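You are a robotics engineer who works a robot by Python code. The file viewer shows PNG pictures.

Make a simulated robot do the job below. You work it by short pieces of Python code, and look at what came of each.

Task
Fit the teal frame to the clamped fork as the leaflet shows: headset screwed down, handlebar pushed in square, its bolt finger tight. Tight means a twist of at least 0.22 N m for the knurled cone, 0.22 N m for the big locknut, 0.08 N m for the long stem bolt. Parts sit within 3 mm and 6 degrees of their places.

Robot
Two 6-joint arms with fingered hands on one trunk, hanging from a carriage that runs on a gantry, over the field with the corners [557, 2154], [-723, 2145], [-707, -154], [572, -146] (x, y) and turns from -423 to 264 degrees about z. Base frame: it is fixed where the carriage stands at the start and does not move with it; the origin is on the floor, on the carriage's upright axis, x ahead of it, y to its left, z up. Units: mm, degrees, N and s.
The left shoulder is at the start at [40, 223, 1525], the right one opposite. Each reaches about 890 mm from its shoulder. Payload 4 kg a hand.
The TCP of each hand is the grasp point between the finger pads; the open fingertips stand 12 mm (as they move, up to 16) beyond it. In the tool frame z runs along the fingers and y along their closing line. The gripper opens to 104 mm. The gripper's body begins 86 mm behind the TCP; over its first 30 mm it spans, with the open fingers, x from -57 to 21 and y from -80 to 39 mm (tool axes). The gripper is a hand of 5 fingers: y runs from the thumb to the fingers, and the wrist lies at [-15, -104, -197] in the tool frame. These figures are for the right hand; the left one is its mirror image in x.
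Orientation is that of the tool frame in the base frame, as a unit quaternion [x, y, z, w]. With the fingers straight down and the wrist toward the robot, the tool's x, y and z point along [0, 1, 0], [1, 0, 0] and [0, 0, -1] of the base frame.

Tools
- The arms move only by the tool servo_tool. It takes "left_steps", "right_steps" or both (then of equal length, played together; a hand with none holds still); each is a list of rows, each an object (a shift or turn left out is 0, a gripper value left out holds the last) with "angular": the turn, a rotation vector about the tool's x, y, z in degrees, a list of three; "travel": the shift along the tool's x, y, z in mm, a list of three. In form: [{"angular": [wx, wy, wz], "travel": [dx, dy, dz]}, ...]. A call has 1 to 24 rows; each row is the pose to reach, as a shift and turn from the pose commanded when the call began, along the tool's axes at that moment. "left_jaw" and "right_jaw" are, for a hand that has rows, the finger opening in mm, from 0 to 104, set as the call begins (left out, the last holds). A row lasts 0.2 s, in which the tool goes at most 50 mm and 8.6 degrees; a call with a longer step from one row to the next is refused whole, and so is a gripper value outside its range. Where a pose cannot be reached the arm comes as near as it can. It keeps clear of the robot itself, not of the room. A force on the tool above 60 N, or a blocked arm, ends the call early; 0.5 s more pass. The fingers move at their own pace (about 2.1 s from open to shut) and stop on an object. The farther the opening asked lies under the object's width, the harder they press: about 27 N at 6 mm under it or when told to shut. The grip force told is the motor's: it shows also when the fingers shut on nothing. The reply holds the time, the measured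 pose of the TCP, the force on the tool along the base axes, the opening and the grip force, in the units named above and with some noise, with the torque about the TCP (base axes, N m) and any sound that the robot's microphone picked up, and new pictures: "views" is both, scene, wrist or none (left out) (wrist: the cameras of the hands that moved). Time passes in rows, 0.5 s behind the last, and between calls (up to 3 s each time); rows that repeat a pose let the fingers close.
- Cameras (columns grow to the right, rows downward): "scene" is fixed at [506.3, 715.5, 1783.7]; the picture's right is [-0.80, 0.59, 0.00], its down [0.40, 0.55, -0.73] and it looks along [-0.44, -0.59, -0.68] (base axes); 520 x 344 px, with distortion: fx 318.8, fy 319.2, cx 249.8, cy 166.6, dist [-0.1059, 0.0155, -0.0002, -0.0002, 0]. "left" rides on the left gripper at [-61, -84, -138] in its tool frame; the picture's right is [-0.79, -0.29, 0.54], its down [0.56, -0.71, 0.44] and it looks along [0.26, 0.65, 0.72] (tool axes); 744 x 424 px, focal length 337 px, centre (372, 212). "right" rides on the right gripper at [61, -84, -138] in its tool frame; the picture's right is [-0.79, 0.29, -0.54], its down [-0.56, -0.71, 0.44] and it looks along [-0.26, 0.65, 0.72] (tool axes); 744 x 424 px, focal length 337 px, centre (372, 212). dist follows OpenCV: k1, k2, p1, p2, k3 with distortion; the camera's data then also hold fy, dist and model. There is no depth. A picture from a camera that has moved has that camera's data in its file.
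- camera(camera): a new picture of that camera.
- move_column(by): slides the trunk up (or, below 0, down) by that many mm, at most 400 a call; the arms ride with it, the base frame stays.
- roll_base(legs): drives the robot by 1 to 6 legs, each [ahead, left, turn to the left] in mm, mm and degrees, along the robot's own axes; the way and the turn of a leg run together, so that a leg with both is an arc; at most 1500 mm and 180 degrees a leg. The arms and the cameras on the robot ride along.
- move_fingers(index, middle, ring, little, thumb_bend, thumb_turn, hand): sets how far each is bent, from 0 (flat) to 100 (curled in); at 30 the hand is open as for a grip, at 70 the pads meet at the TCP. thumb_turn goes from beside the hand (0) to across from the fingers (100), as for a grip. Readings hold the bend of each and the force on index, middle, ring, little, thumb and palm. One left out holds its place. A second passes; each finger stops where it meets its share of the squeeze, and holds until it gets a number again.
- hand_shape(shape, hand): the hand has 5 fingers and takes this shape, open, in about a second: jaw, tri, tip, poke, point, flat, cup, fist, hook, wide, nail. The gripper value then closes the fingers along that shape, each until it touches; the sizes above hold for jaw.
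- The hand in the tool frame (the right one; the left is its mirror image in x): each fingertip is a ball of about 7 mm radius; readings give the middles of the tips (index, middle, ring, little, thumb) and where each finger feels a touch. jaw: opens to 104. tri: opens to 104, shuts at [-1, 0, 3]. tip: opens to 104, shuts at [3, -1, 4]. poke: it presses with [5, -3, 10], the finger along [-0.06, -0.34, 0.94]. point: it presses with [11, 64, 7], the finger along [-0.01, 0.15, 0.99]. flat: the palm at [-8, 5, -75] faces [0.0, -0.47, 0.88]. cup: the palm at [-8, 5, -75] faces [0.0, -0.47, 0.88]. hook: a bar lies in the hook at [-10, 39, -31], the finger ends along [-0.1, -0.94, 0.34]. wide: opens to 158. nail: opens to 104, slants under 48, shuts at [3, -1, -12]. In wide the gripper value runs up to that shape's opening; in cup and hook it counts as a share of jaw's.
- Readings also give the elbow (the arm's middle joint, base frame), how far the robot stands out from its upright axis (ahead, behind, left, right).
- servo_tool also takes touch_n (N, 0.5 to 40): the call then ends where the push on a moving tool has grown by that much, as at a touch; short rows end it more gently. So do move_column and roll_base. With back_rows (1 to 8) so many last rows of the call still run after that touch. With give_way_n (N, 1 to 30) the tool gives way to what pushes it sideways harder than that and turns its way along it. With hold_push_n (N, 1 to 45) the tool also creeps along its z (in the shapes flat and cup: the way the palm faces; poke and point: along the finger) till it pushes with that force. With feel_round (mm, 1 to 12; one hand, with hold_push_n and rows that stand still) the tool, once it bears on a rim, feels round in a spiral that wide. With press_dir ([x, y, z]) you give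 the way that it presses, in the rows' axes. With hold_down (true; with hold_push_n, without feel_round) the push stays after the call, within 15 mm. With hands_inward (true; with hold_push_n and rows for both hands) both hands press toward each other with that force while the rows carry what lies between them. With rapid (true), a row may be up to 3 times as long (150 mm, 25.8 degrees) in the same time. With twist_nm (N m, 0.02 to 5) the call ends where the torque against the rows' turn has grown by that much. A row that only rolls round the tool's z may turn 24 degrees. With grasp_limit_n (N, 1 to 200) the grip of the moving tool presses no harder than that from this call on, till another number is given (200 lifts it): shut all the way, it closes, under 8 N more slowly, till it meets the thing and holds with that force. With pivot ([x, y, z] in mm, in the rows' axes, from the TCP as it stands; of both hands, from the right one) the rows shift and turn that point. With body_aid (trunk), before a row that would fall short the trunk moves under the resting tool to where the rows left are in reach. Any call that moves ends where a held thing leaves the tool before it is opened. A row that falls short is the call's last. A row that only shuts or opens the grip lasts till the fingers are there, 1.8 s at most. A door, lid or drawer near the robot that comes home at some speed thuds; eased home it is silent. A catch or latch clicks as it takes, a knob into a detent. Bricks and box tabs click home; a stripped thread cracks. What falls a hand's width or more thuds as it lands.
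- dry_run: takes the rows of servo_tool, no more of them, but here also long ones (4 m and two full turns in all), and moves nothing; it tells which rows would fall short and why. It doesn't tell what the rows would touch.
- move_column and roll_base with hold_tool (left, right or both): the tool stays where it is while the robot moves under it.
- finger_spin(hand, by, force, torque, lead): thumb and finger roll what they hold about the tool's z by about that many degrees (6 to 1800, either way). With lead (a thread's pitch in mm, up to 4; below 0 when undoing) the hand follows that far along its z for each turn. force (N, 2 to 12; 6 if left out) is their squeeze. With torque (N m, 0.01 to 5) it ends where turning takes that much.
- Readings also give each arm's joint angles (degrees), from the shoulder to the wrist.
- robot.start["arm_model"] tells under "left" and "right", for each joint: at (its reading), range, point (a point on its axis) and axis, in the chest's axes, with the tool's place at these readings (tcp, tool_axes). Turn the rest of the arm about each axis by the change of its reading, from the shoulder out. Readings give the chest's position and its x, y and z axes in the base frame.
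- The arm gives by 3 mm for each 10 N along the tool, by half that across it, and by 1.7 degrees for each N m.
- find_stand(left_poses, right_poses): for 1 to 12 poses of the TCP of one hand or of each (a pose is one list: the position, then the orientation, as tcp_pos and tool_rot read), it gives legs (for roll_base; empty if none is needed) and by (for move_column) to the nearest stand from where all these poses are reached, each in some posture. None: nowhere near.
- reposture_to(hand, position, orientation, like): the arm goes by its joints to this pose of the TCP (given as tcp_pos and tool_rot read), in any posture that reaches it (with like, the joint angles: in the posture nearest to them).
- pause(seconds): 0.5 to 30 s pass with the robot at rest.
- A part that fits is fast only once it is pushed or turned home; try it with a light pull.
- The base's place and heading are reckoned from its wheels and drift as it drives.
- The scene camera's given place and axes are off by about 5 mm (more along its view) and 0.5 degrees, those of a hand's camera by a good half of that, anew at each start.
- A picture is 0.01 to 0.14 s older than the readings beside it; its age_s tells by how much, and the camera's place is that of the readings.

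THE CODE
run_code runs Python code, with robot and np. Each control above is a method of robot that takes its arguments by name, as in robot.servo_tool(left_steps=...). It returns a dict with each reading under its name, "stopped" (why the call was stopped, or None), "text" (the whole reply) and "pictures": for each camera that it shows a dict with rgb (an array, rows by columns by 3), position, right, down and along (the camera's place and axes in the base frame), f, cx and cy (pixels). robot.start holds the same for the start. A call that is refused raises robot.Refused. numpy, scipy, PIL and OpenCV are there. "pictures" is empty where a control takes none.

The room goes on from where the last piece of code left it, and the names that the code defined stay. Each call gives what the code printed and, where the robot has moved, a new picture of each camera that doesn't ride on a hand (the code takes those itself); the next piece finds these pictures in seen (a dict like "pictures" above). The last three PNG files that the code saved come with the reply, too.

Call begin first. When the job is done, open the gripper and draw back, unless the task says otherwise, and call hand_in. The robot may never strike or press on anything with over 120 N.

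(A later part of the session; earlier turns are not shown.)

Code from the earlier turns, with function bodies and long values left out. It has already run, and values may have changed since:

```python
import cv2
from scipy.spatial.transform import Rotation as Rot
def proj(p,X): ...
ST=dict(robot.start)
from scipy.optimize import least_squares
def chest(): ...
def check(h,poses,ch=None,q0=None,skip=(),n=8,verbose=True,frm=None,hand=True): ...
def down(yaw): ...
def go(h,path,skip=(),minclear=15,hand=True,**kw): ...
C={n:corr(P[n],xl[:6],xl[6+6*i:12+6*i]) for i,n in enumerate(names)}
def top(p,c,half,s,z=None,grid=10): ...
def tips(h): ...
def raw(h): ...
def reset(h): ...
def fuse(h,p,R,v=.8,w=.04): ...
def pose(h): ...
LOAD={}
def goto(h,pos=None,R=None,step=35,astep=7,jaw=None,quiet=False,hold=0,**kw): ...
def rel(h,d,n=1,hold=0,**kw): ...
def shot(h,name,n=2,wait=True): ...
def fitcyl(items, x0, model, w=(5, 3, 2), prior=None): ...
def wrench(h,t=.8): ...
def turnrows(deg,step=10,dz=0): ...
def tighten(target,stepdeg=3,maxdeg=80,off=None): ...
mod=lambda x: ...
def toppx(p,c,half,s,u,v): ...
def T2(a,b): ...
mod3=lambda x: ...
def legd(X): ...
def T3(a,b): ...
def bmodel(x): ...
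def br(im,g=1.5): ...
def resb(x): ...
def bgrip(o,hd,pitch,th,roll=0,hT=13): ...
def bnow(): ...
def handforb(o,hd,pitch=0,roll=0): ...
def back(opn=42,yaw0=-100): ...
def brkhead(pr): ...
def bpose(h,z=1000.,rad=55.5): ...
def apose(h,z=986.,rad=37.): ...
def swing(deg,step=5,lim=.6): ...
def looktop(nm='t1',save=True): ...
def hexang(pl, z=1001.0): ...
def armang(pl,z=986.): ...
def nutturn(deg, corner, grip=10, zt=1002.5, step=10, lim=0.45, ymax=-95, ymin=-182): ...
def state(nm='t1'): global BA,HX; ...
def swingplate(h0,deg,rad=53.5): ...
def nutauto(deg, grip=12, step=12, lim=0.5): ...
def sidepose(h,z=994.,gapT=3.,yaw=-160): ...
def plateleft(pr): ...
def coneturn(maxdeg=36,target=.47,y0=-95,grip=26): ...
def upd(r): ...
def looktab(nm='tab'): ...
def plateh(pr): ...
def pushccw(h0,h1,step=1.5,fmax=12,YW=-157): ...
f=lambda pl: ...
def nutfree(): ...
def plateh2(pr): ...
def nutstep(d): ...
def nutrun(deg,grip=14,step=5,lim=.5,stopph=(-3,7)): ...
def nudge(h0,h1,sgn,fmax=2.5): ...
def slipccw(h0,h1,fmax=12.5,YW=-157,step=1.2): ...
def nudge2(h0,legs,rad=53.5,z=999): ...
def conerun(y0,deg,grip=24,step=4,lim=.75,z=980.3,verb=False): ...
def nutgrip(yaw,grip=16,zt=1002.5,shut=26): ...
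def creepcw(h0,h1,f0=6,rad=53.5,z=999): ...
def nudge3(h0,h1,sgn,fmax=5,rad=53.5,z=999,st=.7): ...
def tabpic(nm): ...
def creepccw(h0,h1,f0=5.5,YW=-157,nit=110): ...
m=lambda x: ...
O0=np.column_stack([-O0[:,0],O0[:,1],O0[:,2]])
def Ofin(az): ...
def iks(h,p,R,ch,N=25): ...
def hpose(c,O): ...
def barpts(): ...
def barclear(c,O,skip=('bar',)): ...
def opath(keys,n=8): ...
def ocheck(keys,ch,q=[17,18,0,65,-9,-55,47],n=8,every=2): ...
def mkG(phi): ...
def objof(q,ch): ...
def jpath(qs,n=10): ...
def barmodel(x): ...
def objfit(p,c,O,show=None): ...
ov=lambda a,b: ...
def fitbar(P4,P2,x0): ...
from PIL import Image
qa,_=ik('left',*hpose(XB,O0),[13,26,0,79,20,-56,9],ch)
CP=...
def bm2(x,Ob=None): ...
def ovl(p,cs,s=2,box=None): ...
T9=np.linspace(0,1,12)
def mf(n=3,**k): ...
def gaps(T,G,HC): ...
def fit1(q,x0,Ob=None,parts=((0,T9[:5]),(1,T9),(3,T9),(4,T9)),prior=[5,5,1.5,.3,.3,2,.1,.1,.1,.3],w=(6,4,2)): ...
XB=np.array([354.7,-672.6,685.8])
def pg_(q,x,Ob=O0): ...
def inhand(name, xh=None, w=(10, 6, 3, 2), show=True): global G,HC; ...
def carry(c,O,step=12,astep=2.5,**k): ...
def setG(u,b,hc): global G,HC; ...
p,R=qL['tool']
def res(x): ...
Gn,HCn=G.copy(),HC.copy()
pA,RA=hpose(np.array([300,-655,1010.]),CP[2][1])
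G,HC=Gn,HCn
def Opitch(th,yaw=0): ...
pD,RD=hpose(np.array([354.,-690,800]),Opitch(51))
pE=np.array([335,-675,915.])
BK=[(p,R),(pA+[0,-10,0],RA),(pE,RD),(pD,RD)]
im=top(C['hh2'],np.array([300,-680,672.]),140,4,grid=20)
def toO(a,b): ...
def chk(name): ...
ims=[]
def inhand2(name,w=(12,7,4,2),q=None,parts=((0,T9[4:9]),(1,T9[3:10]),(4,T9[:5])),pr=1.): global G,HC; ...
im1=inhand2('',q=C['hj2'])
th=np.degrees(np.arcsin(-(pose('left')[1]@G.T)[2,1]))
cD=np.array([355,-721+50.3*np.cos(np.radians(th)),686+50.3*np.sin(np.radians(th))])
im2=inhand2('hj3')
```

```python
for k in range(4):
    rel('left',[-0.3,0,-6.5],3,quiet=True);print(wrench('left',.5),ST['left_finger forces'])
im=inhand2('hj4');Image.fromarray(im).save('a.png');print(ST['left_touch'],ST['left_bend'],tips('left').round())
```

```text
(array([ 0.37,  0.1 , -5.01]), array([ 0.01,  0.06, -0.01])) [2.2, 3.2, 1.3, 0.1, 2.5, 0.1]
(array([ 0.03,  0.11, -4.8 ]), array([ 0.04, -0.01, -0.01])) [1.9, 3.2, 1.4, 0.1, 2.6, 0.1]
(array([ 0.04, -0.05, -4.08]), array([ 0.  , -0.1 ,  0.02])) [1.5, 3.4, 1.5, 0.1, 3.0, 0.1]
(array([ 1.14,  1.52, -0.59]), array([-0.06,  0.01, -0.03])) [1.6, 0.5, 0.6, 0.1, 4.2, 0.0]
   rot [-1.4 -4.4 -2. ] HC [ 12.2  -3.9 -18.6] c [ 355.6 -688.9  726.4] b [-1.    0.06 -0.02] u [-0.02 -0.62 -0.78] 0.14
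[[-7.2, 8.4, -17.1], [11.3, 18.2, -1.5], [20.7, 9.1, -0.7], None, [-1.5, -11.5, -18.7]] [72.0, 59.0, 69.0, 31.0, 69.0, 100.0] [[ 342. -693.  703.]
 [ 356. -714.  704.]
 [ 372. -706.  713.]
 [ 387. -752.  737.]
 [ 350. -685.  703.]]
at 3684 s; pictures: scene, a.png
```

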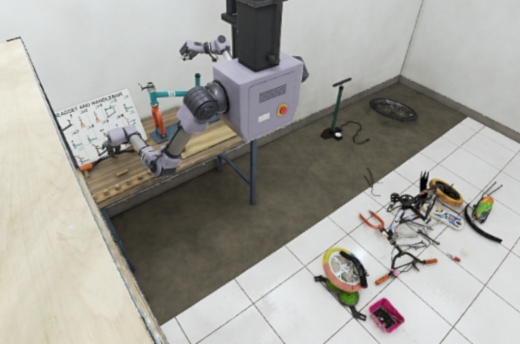

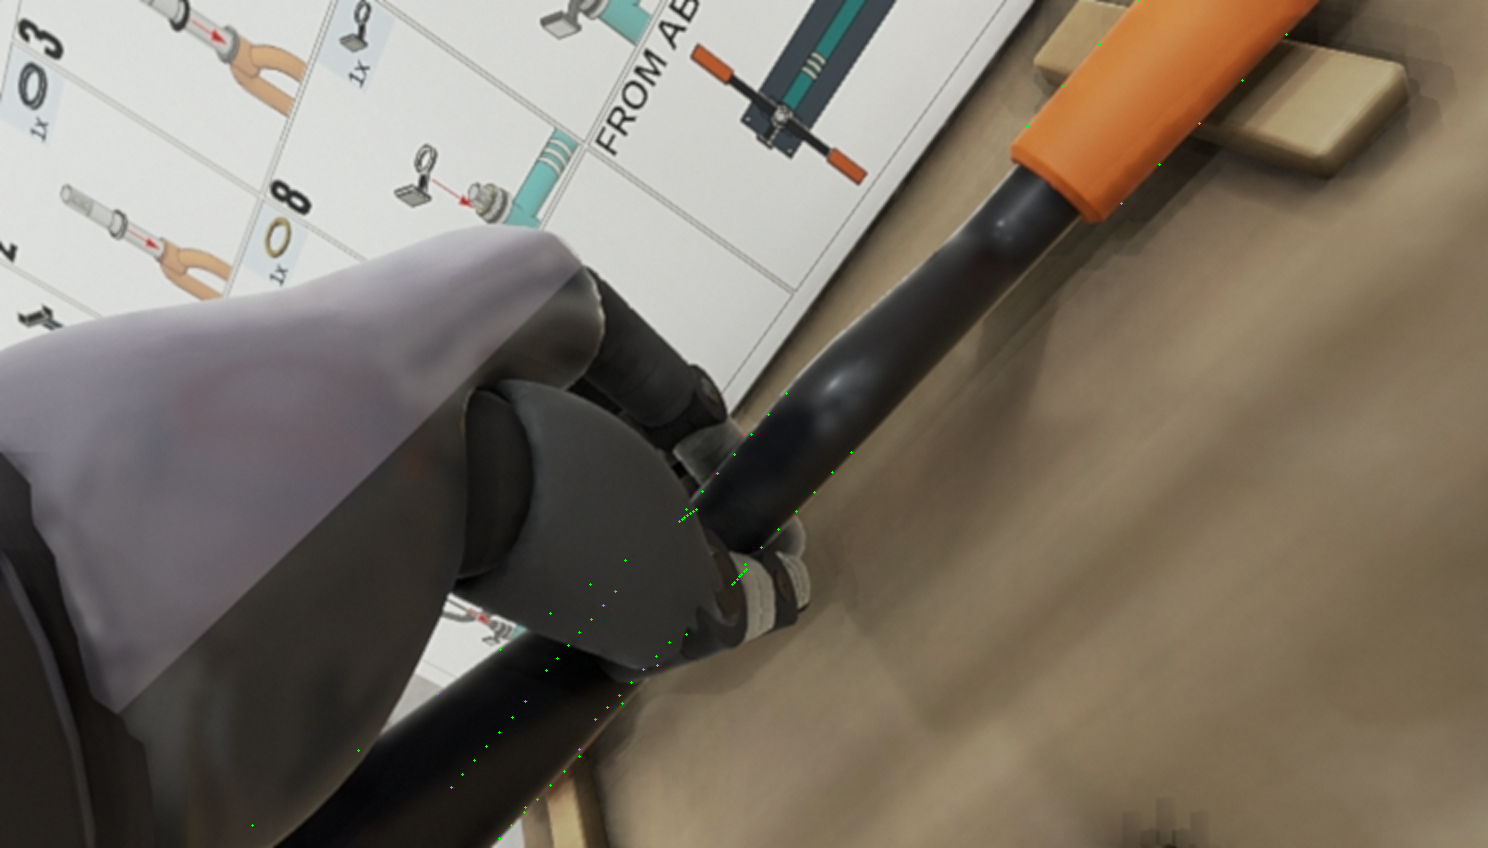

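```python
T=mf(n=1,middle=40,ring=52)
T=mf(n=2,index=68,thumb_bend=66)
print(wrench('left',1),ST['left_touch'])
im=inhand2('hj5',pr=2);Image.fromarray(im).save('a.png')
```

```text
{'middle': 40, 'ring': 52} 
   [[-6.5, 3.6, 2.0], [9.6, 45.0, 3.3], [28.6, 30.5, 0.4], [53.5, 54.3, -17.9], [-0.6, -5.7, 1.4]] [72.0, 41.0, 53.0, 31.0, 71.0, 100.0] ff [1.9, 0.0, 0.0, 0.0, 3.4, 0.1] gf 2.8
{'index': 68, 'thumb_bend': 66} 
   [[-6.2, 8.9, 2.8], [10.4, 46.6, 4.0], [28.6, 30.5, 0.4], [53.5, 54.3, -17.9], [-3.0, -22.1, 3.0]] [69.0, 40.0, 53.0, 31.0, 58.0, 100.0] ff [2.8, 0.0, 0.1, 0.0, 4.4, 0.0] gf 3.9
(array([-0.07, -0.29,  0.38]), array([-0.06, -0.01,  0.09])) [[-6.4, 2.3, 1.2], None, None, None, [2.8, -20.0, 2.0]]
   rot [ 2.5 -2.1  4.8] HC [ 11.5  -4.6 -18.1] c [ 355.2 -688.3  725.7] b [-1.   -0.03 -0.05] u [ 0.06 -0.59 -0.81] 0.2
at 3689 s; pictures: scene, a.png
```

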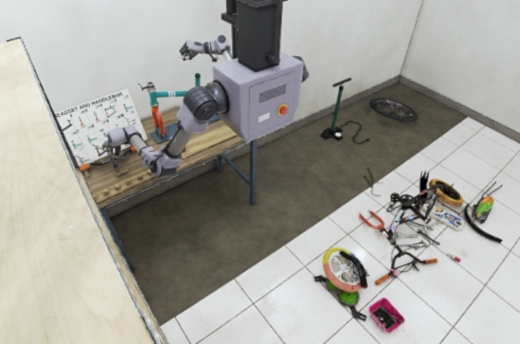

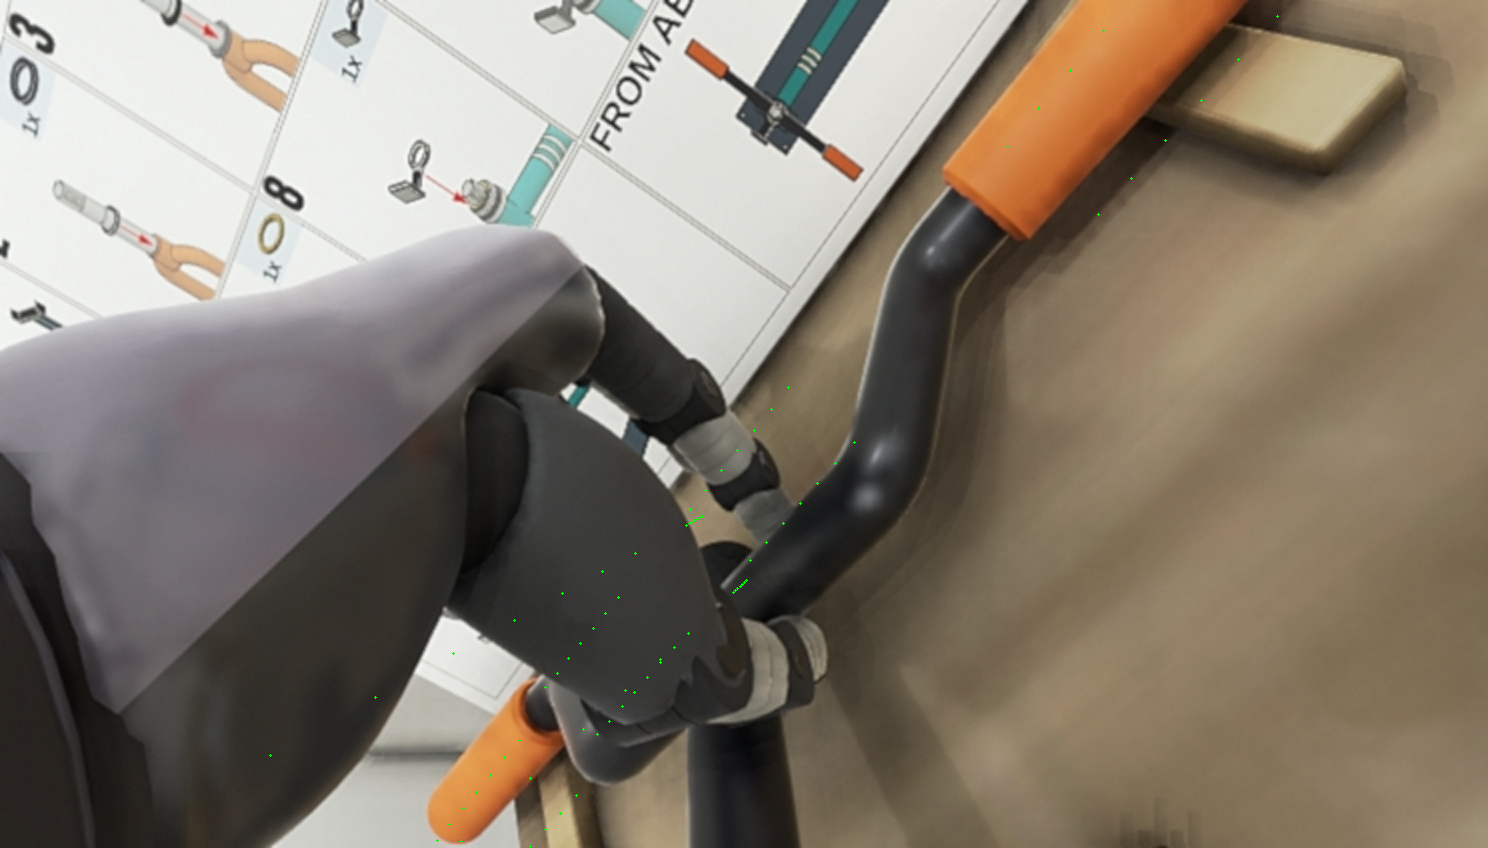

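```python
q=C['hj5'];p,R=q['tool']
pts=[(q,(115,50,0),(493,104)),(q,(-115,50,0),(269,356)),(q,(-195,50,0),(227,408)),(q,(58,0,0),(440,248))]
Oi=Opitch(22,-2)
def res(x):
    O=Rot.from_rotvec(x[3:6]).as_matrix()@Oi;o=[proj(q,(x[:3]+O@np.array(a,float))[None])[0]-uv for q,a,uv in pts]
    hc=R.T@(x[:3]-p);return np.r_[np.concatenate(o),(hc-[12,-8,2])/3,(x[:3]+O@[150,50,0])[2]-686,(x[:3]+O@[-150,50,0])[2]-686]
s=least_squares(res,np.r_[p+R@[12,-8,2],0,0,0]);print(s.fun.round(1))
O1=Rot.from_rotvec(s.x[3:6]).as_matrix()@Oi;G=O1.T@R;HC=R.T@(s.x[:3]-p)
im=inhand2('',q=q,parts=((0,T9[2:6]),(1,T9[3:10]),(4,T9[:5]),(5,T9)),pr=2);Image.fromarray(im).save('a.png');print(tips('left').round(1))
```

```text
[-0.6  2.9  2.6  0.6 -0.1 -1.   1.  -2.1  2.3 -1.8  1.2  2.8  3. ]
   rot [0.9 0.3 0.2] HC [ 17.1 -10.9   5.2] c [ 367.5 -683.9  704.7] b [-1.    0.06  0.01] u [-0.06 -0.94 -0.33] 0.22
[[ 342.8 -697.5  700.9]
 [ 352.4 -739.8  704.4]
 [ 371.1 -726.2  712.6]
 [ 386.6 -752.4  737. ]
 [ 354.1 -667.4  702.6]]
at 3689 s; pictures: a.png
```

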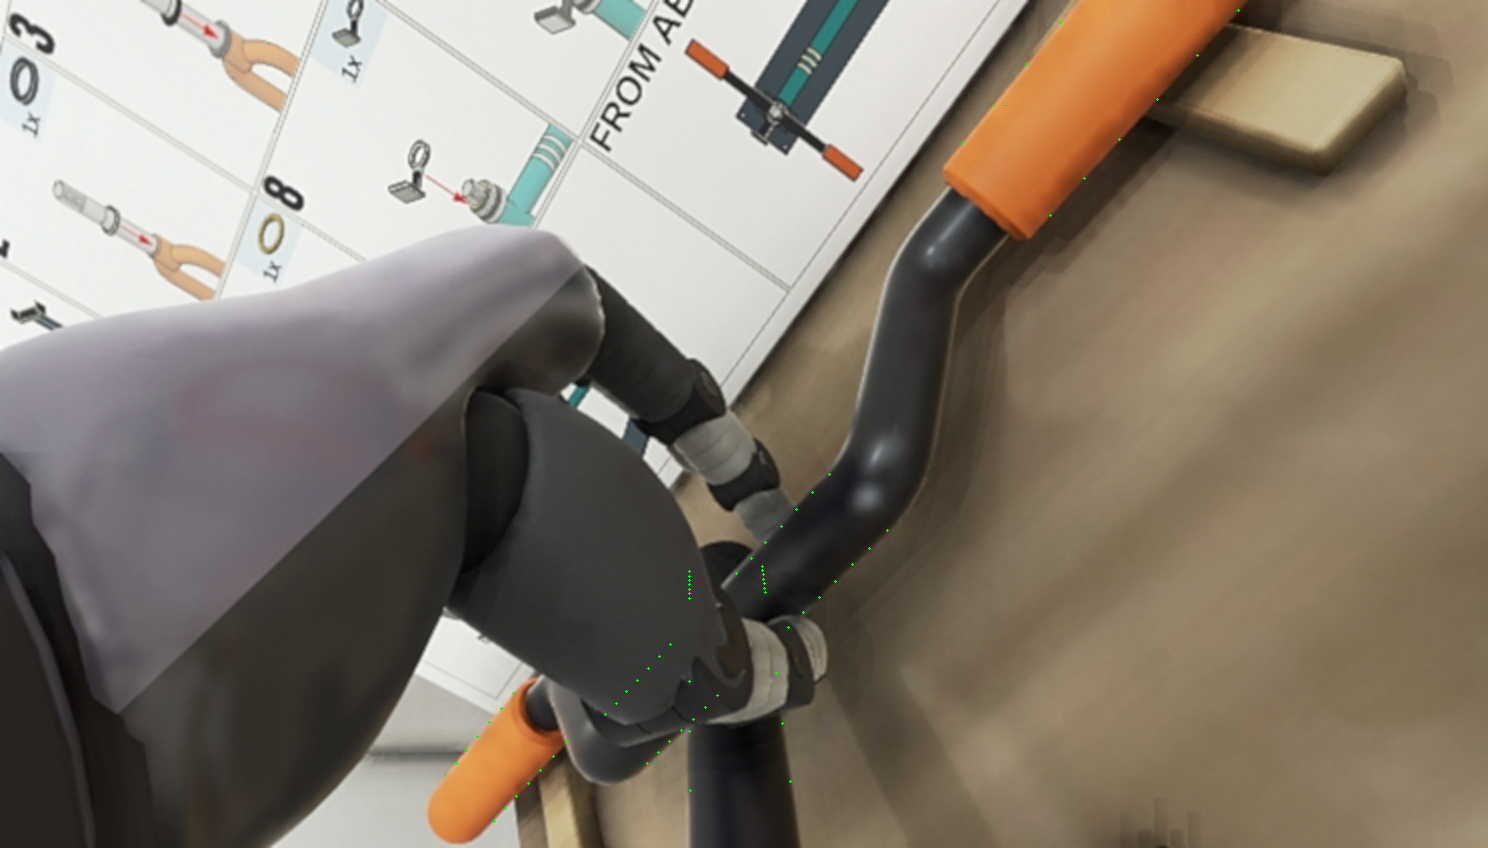

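```python
for k in range(4):
    r=rel('left',[-2,0.8,-4.3],3,quiet=True);print(wrench('left',.5),ST['left_finger forces'])
q=shot('left','hj6',2);Image.fromarray(cv2.resize(q['rgb'],None,fx=2,fy=2,interpolation=cv2.INTER_CUBIC)).save('a.png');print(tips('left').round(1))
```

```text
(array([ 0.69, -0.28,  0.18]), array([-0.04,  0.03,  0.07])) [4.9, 0.1, 0.0, 0.1, 6.0, 0.1]
(array([ 1.43,  0.75, -0.23]), array([-0.05,  0.01,  0.04])) [4.4, 0.1, 0.1, 0.0, 6.6, 0.0]
(array([ 0.83, -0.11,  0.42]), array([-0.05,  0.02,  0.06])) [4.9, 0.0, 0.0, 0.0, 6.1, 0.1]
(array([ 0.26, -0.07, -0.59]), array([-0.06,  0.03,  0.05])) [4.2, 0.0, 0.0, 0.0, 6.4, 0.0]
[[ 334.8 -692.   684.2]
 [ 344.6 -736.6  687. ]
 [ 363.3 -723.   695.2]
 [ 378.8 -749.2  719.6]
 [ 348.7 -663.1  685.2]]
at 3696 s; pictures: scene, a.png
```

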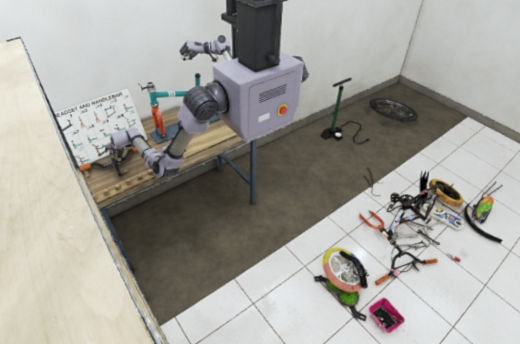

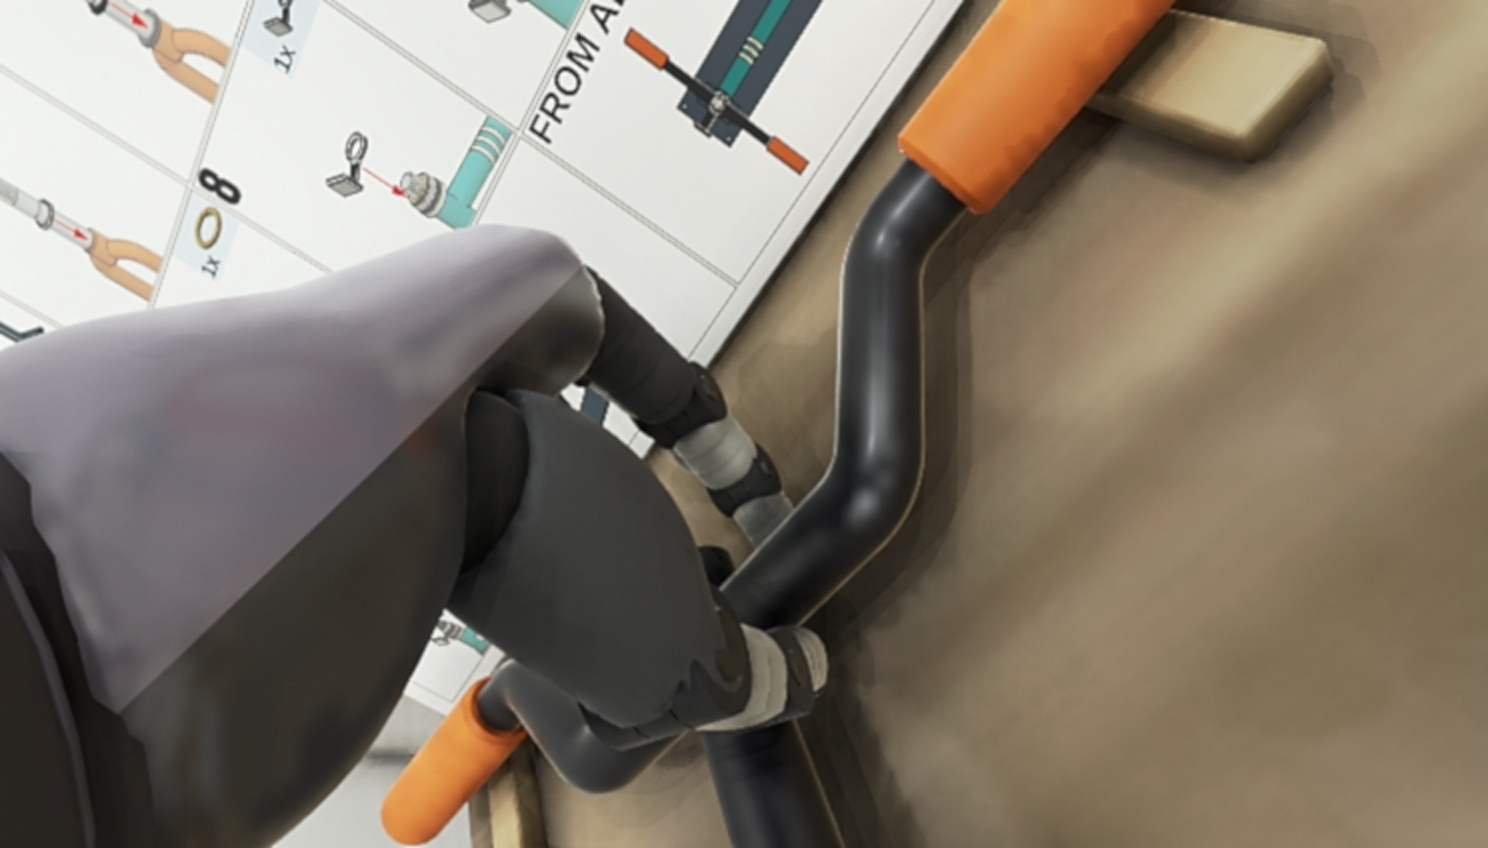

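```python
rel('left',[-1,0,-1.5],2,quiet=True);print(wrench('left',.5),ST['left_finger forces'])
T=mf(n=1,index=55,thumb_bend=48,ring=45);LOAD['left']=0
print(wrench('left',.5))
rel('left',[0,0,40],6,quiet=True,touch_n=3)
go('left',[(np.array([400,-640,790.]),down(-77))],skip=('bar',));shot('left','hk1',3)
go('left',[(np.array([345,-665,750.]),down(-77))],skip=('bar',));shot('left','hk2',3)
Image.fromarray(np.vstack([C['hk1']['rgb'],C['hk2']['rgb']])).resize((1116,1272),Image.LANCZOS).save('a.png')
Image.fromarray(top(C['hk1'],XB,90,5)).save('b.png')
```

```text
(array([ 1.62,  0.3 , -0.22]), array([-0.04,  0.  ,  0.04])) [4.2, 0.1, 0.0, 0.0, 6.1, 0.1]
{'index': 55, 'thumb_bend': 48, 'ring': 45} 
   [[-8.2, 25.6, 3.3], [10.4, 46.6, 4.0], [29.0, 39.9, 0.1], [53.5, 54.3, -17.9], [7.0, -49.9, 1.8]] [57.0, 40.0, 45.0, 31.0, 38.0, 100.0] ff [0.0, 0.0, 0.0, 0.0, 1.8, 0.0] gf 0.2
(array([-1.65, -1.18, -0.28]), array([-0.04,  0.01,  0.11]))
check left err 0.0 margin 49 dq 17 clear (77, 'bench', 'f0') q [  5.  48.   0.  95.  37. -63.  19.]
t 3703.5 stopped: None
  left [403.0, -639.4, 789.8] [0.993, 0.114, 0.001, -0.003] F [0.0, 0.0, -0.1] T [0.0, 0.01, -0.01] gap 66.8 gf 0.0 ff [0.0, 0.0, 0.0, 0.0, 0.0, 0.0] J [5.1, 47.6, 0.0, 94.8, 37.0, -63.2, 18.4]
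check left err 0.0 margin 49 dq 7 clear (70, 'bench', 'f0') q [ 10.  33.   0.  92.  24. -66.  15.]
t 3705.0 stopped: None
  left [345.1, -666.3, 749.6] [0.993, 0.114, 0.002, -0.003] F [0.3, 0.0, -0.2] T [-0.02, 0.02, -0.01] gap 66.8 gf 0.1 ff [0.0, 0.0, 0.1, 0.0, 0.0, 0.1] J [10.2, 32.8, 0.0, 91.8, 23.8, -66.1, 14.9]
at 3705 s; pictures: scene, a.png, b.png
```

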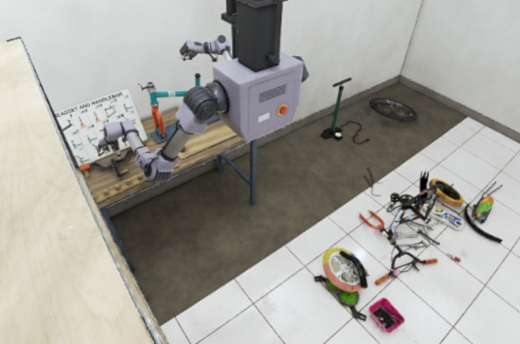

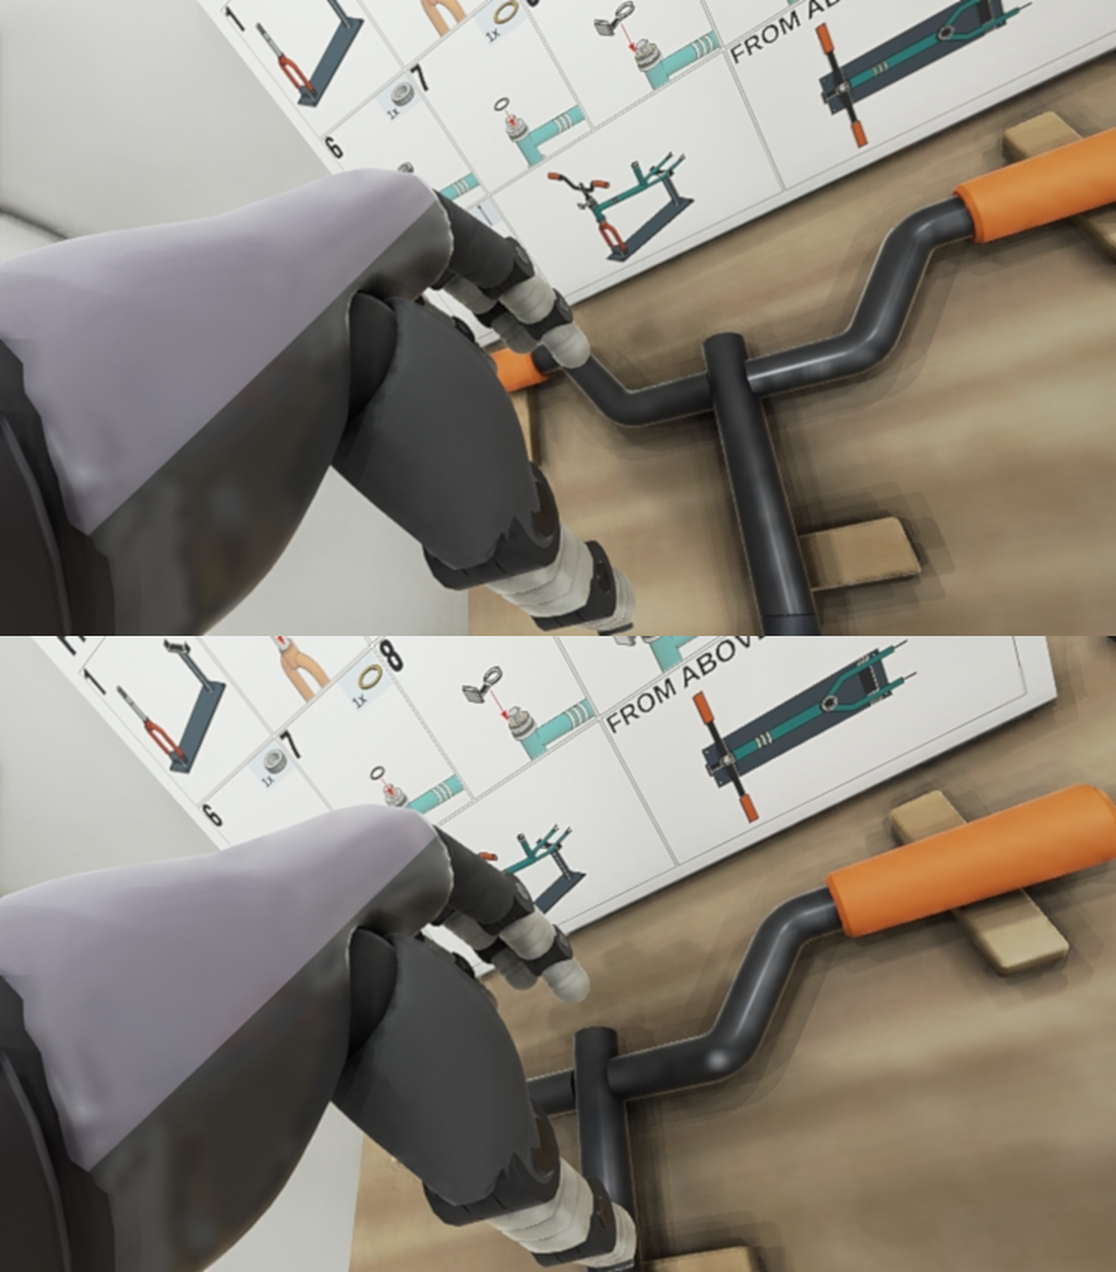

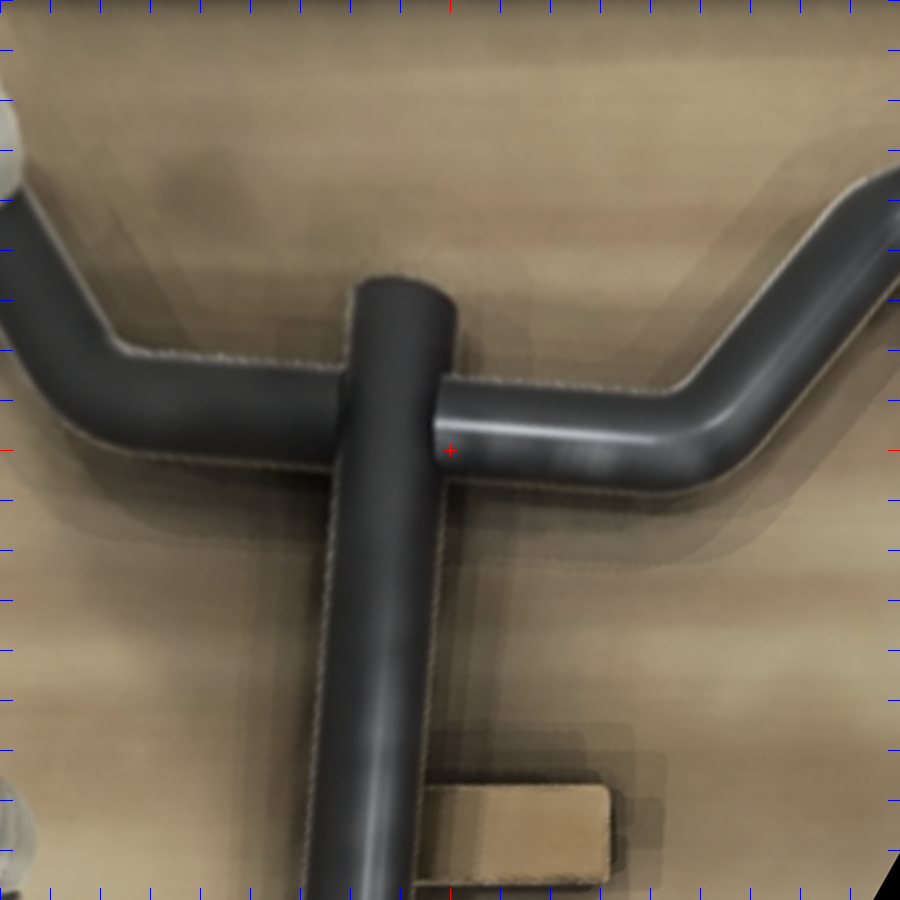

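```python
upd(robot.hand_shape(shape='jaw',hand='left'))
XB=np.array([366.,-677,686])
p3,R3=C['he3']['tool']
go('left',[(np.array([380,-660,800.]),down(-77)),(p3+[11,-4,0],R3)],skip=());shot('left','hk3',3)
go('left',[(np.array([400,-620,790.]),down(-83))],skip=());shot('left','hk4',3)
it=[(C[n],k,T9,sg) for n in('hk1','hk4') for k in (0,1,2,3) for sg in(1,-1)]+[(C['hk2'],k,T9,sg) for k in (1,3,4) for sg in (1,-1)]+[(C['hk3'],k,T9,sg) for k in (0,1,2,3) for sg in(1,-1)]*2
x,e=fitcyl(it,np.r_[XB,0,0,-4,10.2,8.9,14.2,50.3],bm2,w=(8,5,3,2),prior=[5,5,.7,.3,.3,3,.1,.1,.1,.3]);print(x.round(2),e)
Image.fromarray(top(C['hk3'],np.r_[x[:2],686],50,8)).save('a.png');XH=x
```

```text
check left err 0.0 margin 7 dq 11 clear (53, 'parts', 'f2') q [  22.   30.    0.   80.    6. -108.   88.]
t 3711.0 stopped: None
  left [395.9, -600.7, 767.0] [0.632, 0.763, -0.081, -0.113] F [0.4, -0.6, 0.3] T [0.03, 0.03, 0.03] gap 97.3 gf 0.1 ff [0.0, 0.0, 0.0, 0.0, 0.0, 0.0] J [22.5, 30.1, 0.0, 79.5, 6.1, -107.9, 87.9]
check left err 0.0 margin 11 dq 11 clear (59, 'bar', 'f0') q [ -2.  54.   0.  99.  44. -57.  16.]
t 3716.0 stopped: None
  left [398.5, -619.5, 789.0] [0.998, 0.061, 0.002, 0.001] F [0.6, -0.4, -1.8] T [-0.01, -0.01, 0.0] gap 97.3 gf 0.1 ff [0.0, 0.0, 0.1, 0.0, 0.0, 0.0] J [-1.7, 53.5, 0.0, 98.6, 43.7, -57.6, 16.4]
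[ 368.39 -677.71  686.03    3.94    0.11   -4.5    10.15    8.77   14.27   51.85] 0.24629098850705836
at 3717 s; pictures: scene, a.png
```

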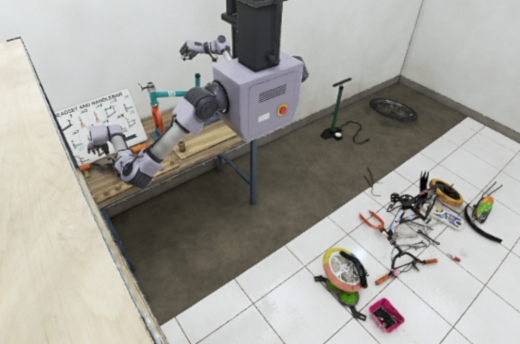

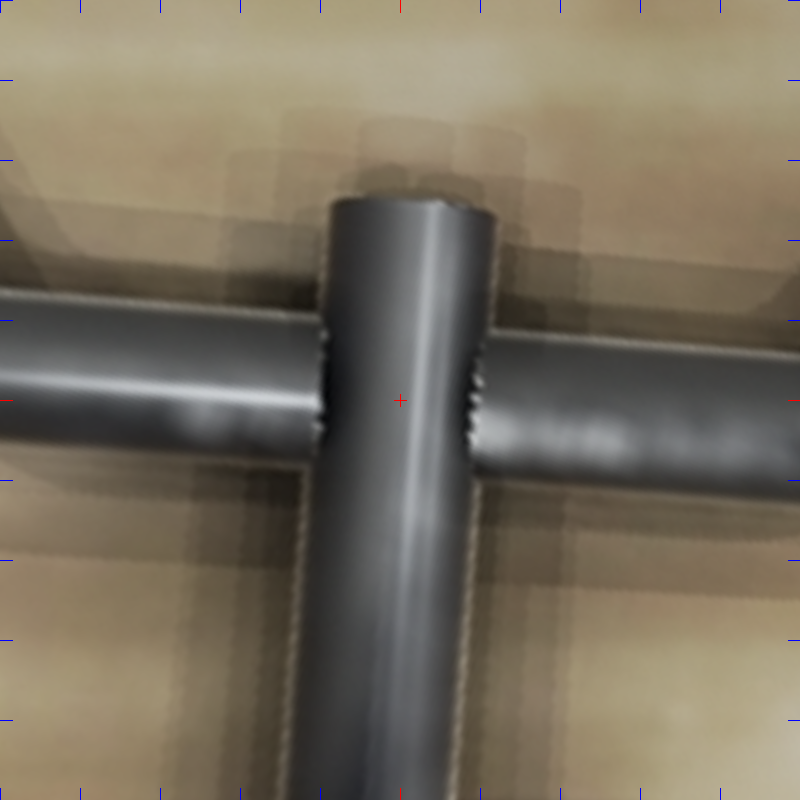

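```python
XB=np.array([368.6,-678.3,686.]);OB=Opitch(0,-4.2)
T=mf(n=3,index=62,thumb_bend=60,ring=56,middle=48,little=30,thumb_turn=100)
Rt=down(-77.5)@Rot.from_rotvec([0,np.radians(-4),0]).as_matrix()
Rt=Rot.from_euler('x',6,degrees=True).as_matrix()@Rt      # wrist leans toward the stub side
G=O0.T@Rt;HC=np.array([13.8,1.2,2.2]);print(Rt.round(2))
[print('  ',np.array([g[0],g[1],g[2],g[4],g[6]])) for g in gaps(T,G,HC)]
pg,Rg=hpose(XB,OB)
go('left',[(pg+[0,15,70],Rg),(pg+[0,15,28],Rg)],skip=('bar',),step=20)
for k in range(2):
    shot('left','hl1',3);goto('left',pg+[0,15,28],Rg,quiet=True)
q=shot('left','hl1',3)
x=fit1(q,np.r_[XB,0,0,-4.2,10.2,8.85,14.2,50.3],parts=((0,T9[5:9]),(1,T9[2:]),(3,T9),(4,T9)))
r=rel('left',[0,0,-16],16,touch_n=1.5)
for k in range(3):
    upd(robot.pause(seconds=.5));reset('left') if k==0 else fuse('left',*raw('left'));p,R=pose('left')
    print(p.round(1),ST['left_finger forces'],[None if t is None else ((p+R@np.array(t))-XB).round(1).tolist() for t in ST['left_touch']],((tips('left')-XB)@OB)[:3].round(1).tolist())
```

```text
{'index': 62, 'thumb_bend': 60, 'ring': 56, 'middle': 48, 'little': 30, 'thumb_turn': 100} 
   [[-8.0, 28.6, 7.8], [10.4, 35.9, 3.6], [28.2, 25.5, 0.0], [54.9, 54.5, -18.3], [0.1, -20.9, 3.2]] [50.0, 48.0, 56.0, 30.0, 60.0, 100.0] ff [0.0, 0.0, 0.0, 0.1, 0.0, 0.0] gf 0.0
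[[ 0.97  0.22 -0.07]
 [ 0.22 -0.97  0.09]
 [-0.05 -0.1  -0.99]]
   [15.7 31.  -7.3  2.9 15.8]
   [-4.1 34.3 -4.8  3.3 18.7]
   [-19.4  20.6  -1.    2.1   4.6]
   [-53.   44.5  13.   41.7  30.3]
   [ 18.2 -18.5   1.9   0.9   2.6]
check left err 0.0 margin 43 dq 10 clear (31, 'bench', 'f0') q [ 15.  33.   0.  82.  33. -66.   5.]
t 3724.2 stopped: None
  left [354.4, -664.9, 718.6] [0.996, 0.073, -0.029, -0.048] F [-0.3, -0.5, 0.9] T [-0.04, -0.01, 0.02] gap 34.7 gf 0.1 ff [0.0, 0.1, 0.0, 0.0, 0.0, 0.0] J [14.6, 33.2, 0.0, 81.8, 32.8, -66.3, 4.6]
[ 368.75 -677.65  685.44    0.86    0.1    -4.42   10.08    8.82   14.17   50.45] 0.13
t 3728.3 stopped: stopped in row 6 (left hand): the force on the tool changed by as much as was asked; the commanded pose now lies on the row's line, as far along as the tool got
  left [356.1, -665.9, 713.1] [0.996, 0.072, -0.029, -0.048] F [0.0, -0.4, 0.0] T [0.01, -0.01, 0.0] gap 34.7 gf 0.0 ff [0.0, 0.1, 0.0, 0.0, 0.0, 0.1] J [14.8, 32.7, 0.0, 80.7, 32.5, -65.5, 4.0]
   est [ 354.83 -664.3   713.1 ]
   >> ["stopped in row 6 (left hand): the force on the tool changed by as much as was asked; the commanded pose now lies on the row's line, as far along as the tool got"]
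[ 356.3 -666.3  713.5] [0.1, 0.4, 0.0, 0.0, 0.1, 0.1] [None, [-1.1, -21.0, 11.9], None, None, None] [[15.6, 17.5, 17.5], [-3.7, 21.1, 19.1], [-19.8, 7.6, 23.7]]
[ 356.2 -666.1  713.3] [0.0, 0.2, 0.0, 0.0, 0.0, 0.0] [None, [-1.1, -20.7, 11.6], None, None, None] [[15.6, 17.2, 17.2], [-3.7, 20.2, 19.3], [-19.7, 7.3, 23.4]]
[ 356.2 -666.   713.2] [0.0, 0.0, 0.1, 0.0, 0.0, 0.0] [None, [-1.2, -20.7, 11.5], None, None, None] [[15.7, 17.2, 17.1], [-3.7, 20.2, 19.2], [-19.7, 7.3, 23.3]]
at 3730 s; pictures: scene
```

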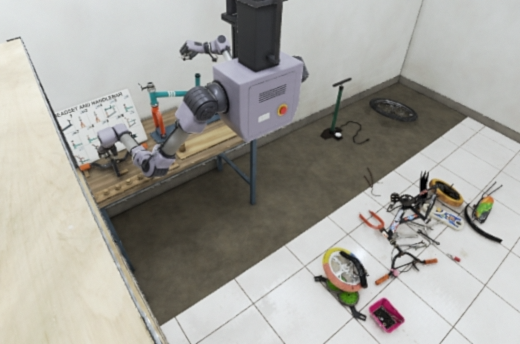

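```python
rel('left',[0,0,8],3,quiet=True)
T=mf(n=1,index=65);T=mf(n=3,index=62)
XB=np.array([368.7,-678.0,687.2]);OB=Opitch(0,-4.3);pg,Rg=hpose(XB,OB)
[print('  ',np.array([g[0],g[1],g[2],g[4],g[6]])) for g in gaps(T,G,HC)]
goto('left',pg+[0,0,30],Rg,step=6,quiet=True)
for k in range(2):
    shot('left','hl2',3);goto('left',pg+[0,0,22],Rg,step=4,quiet=True)
q=shot('left','hl2',3);print(pose('left')[0]-pg)
x=fit1(q,np.r_[XB,0,0,-4.3,10.2,8.85,14.2,50.3],parts=((0,T9[5:9]),(1,T9[2:]),(4,T9)),prior=[5,5,.3,.3,.3,2,.1,.1,.1,.3])
Image.fromarray(ovl(q,bm2(x),3)[200:,800:]).save('a.png')
```

```text
{'index': 65} 
   [[-7.1, 14.4, 4.1], [10.0, 35.0, 4.0], [28.2, 25.5, 0.0], [54.9, 54.5, -18.3], [0.1, -20.9, 3.2]] [64.0, 48.0, 56.0, 30.0, 60.0, 100.0] ff [0.0, 0.0, 0.1, 0.1, 0.0, 0.0] gf 0.0
{'index': 62} 
   [[-7.1, 17.3, 4.4], [10.0, 35.0, 4.0], [28.2, 25.5, 0.0], [54.9, 54.5, -18.3], [0.1, -20.9, 3.2]] [61.0, 48.0, 56.0, 30.0, 60.0, 100.0] ff [0.0, 0.0, 0.1, 0.1, 0.0, 0.0] gf 0.0
   [17.  20.1 -2.9 -0.1  4.3]
   [-3.5 33.5 -5.1  2.5 17.9]
   [-19.4  20.6  -1.    2.1   4.6]
   [-53.   44.5  13.   41.7  30.3]
   [ 18.2 -18.5   1.9   0.9   2.6]
[ 0.03 -0.08 22.01]
[ 368.72 -678.32  687.18    0.03   -0.06   -4.33   10.2     8.9    14.14   50.29] 0.02
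at 3739 s; pictures: scene, a.png
```

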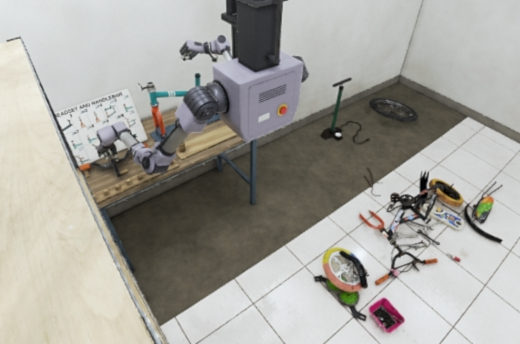

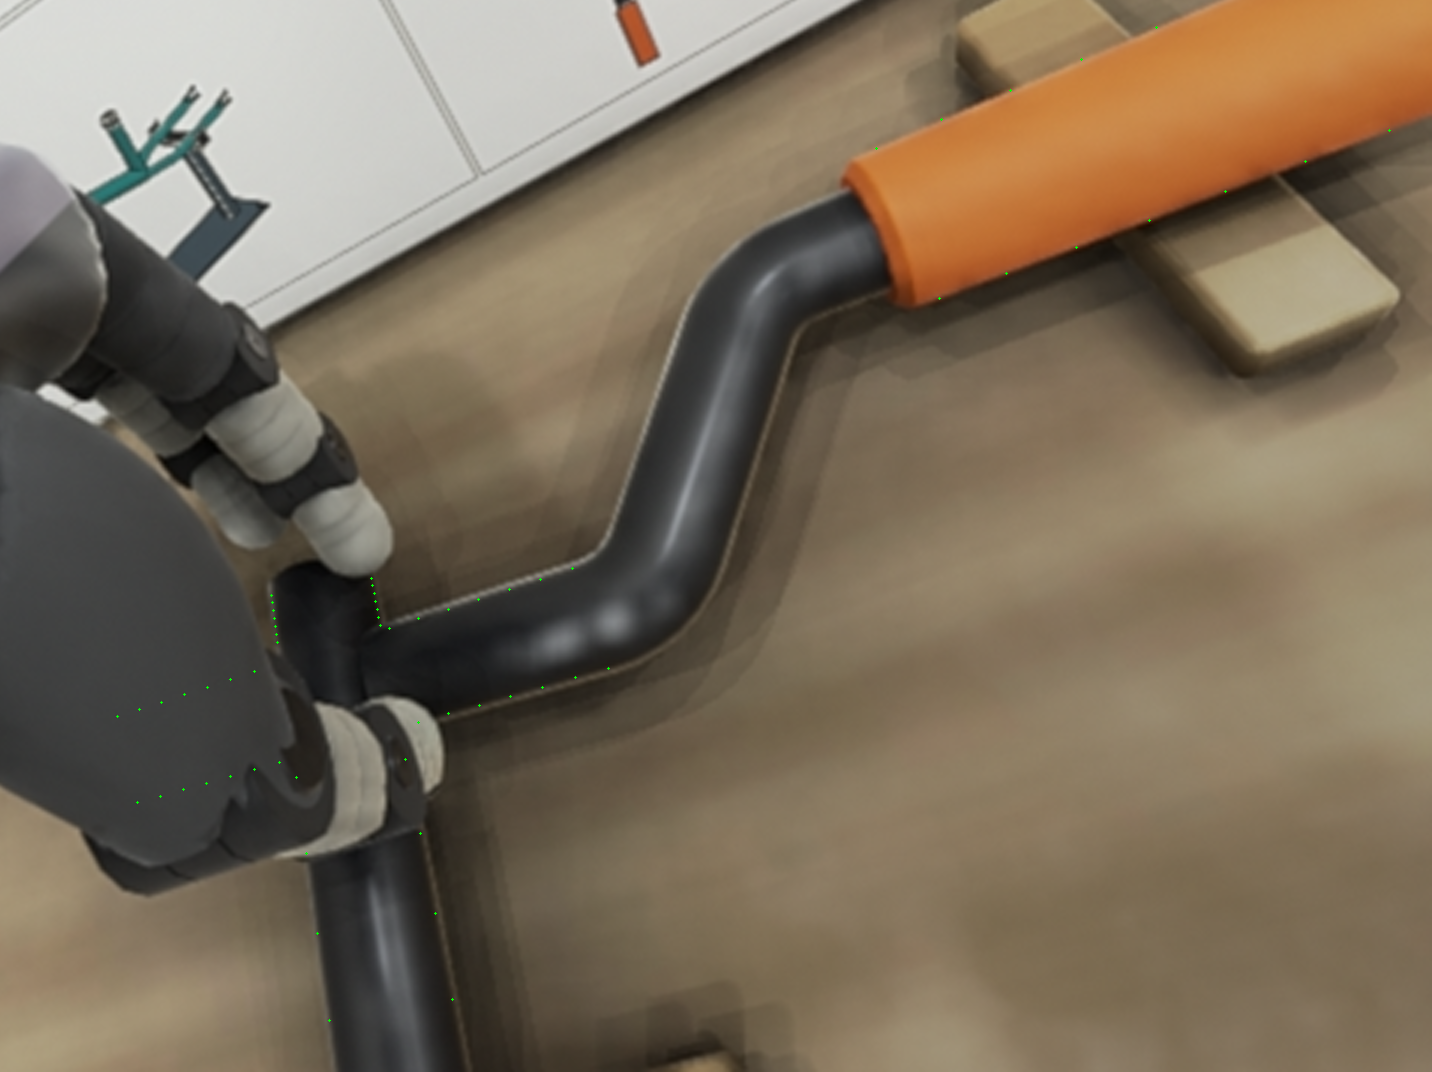

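```python
XB[1]=-678.3;HC=np.array([14.8,1.6,2.2]);pg,Rg=hpose(XB,OB)
goto('left',pg+[0,0,20],Rg,quiet=True)
r=goto('left',pg,Rg,step=1.3,touch_n=4)
print(wrench('left',1),ST['left_finger forces'],ST.get('left_touch'))
for k in range(4): upd(robot.pause(seconds=.5));fuse('left',*raw('left'))
q=shot('left','hl3',3);print(pose('left')[0]-pg)
x=fit1(q,np.r_[XB,0,0,-4.3,10.2,8.85,14.2,50.3],parts=((0,T9[5:8]),(1,T9[2:]),(4,T9)),prior=[5,5,.5,.3,.3,2,.05,.05,.05,.1]);pg_(q,x)
Image.fromarray(ovl(q,bm2(x),3)[200:,800:]).save('a.png')
```

```text
t 3742.8 stopped: None
  left [353.5, -676.6, 688.0] [0.995, 0.075, -0.03, -0.05] F [-0.7, -0.5, -0.6] T [0.02, -0.03, 0.04] gap 24.4 gf 0.1 ff [0.1, 0.0, 0.0, 0.1, 0.0, 0.1] J [17.8, 29.7, 0.0, 73.7, 30.6, -62.6, 1.0]
   est [ 353.89 -678.64  689.81]
(array([ 0.02,  0.14, -0.02]), array([ 0.01,  0.02, -0.03])) [0.0, 0.0, 0.0, 0.1, 0.1, 0.0] [None, [7.0, 35.6, 11.9], None, None, None]
[-0.31  1.49 -1.14]
[ 369.04 -678.86  686.95    0.1    -0.18   -4.62   10.2     8.85   14.19   50.29] 0.09
   [18.8 18.  -3.6  1.8  2.4]
   [-1.8 31.3 -5.9  0.3 15.8]
   [-17.7  18.3  -1.9   0.5   2.4]
   [-51.5  41.8  11.9  39.1  27.5]
   [ 20.2 -20.5   1.2   2.9   4.6]
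at 3746 s; pictures: scene, a.png
```

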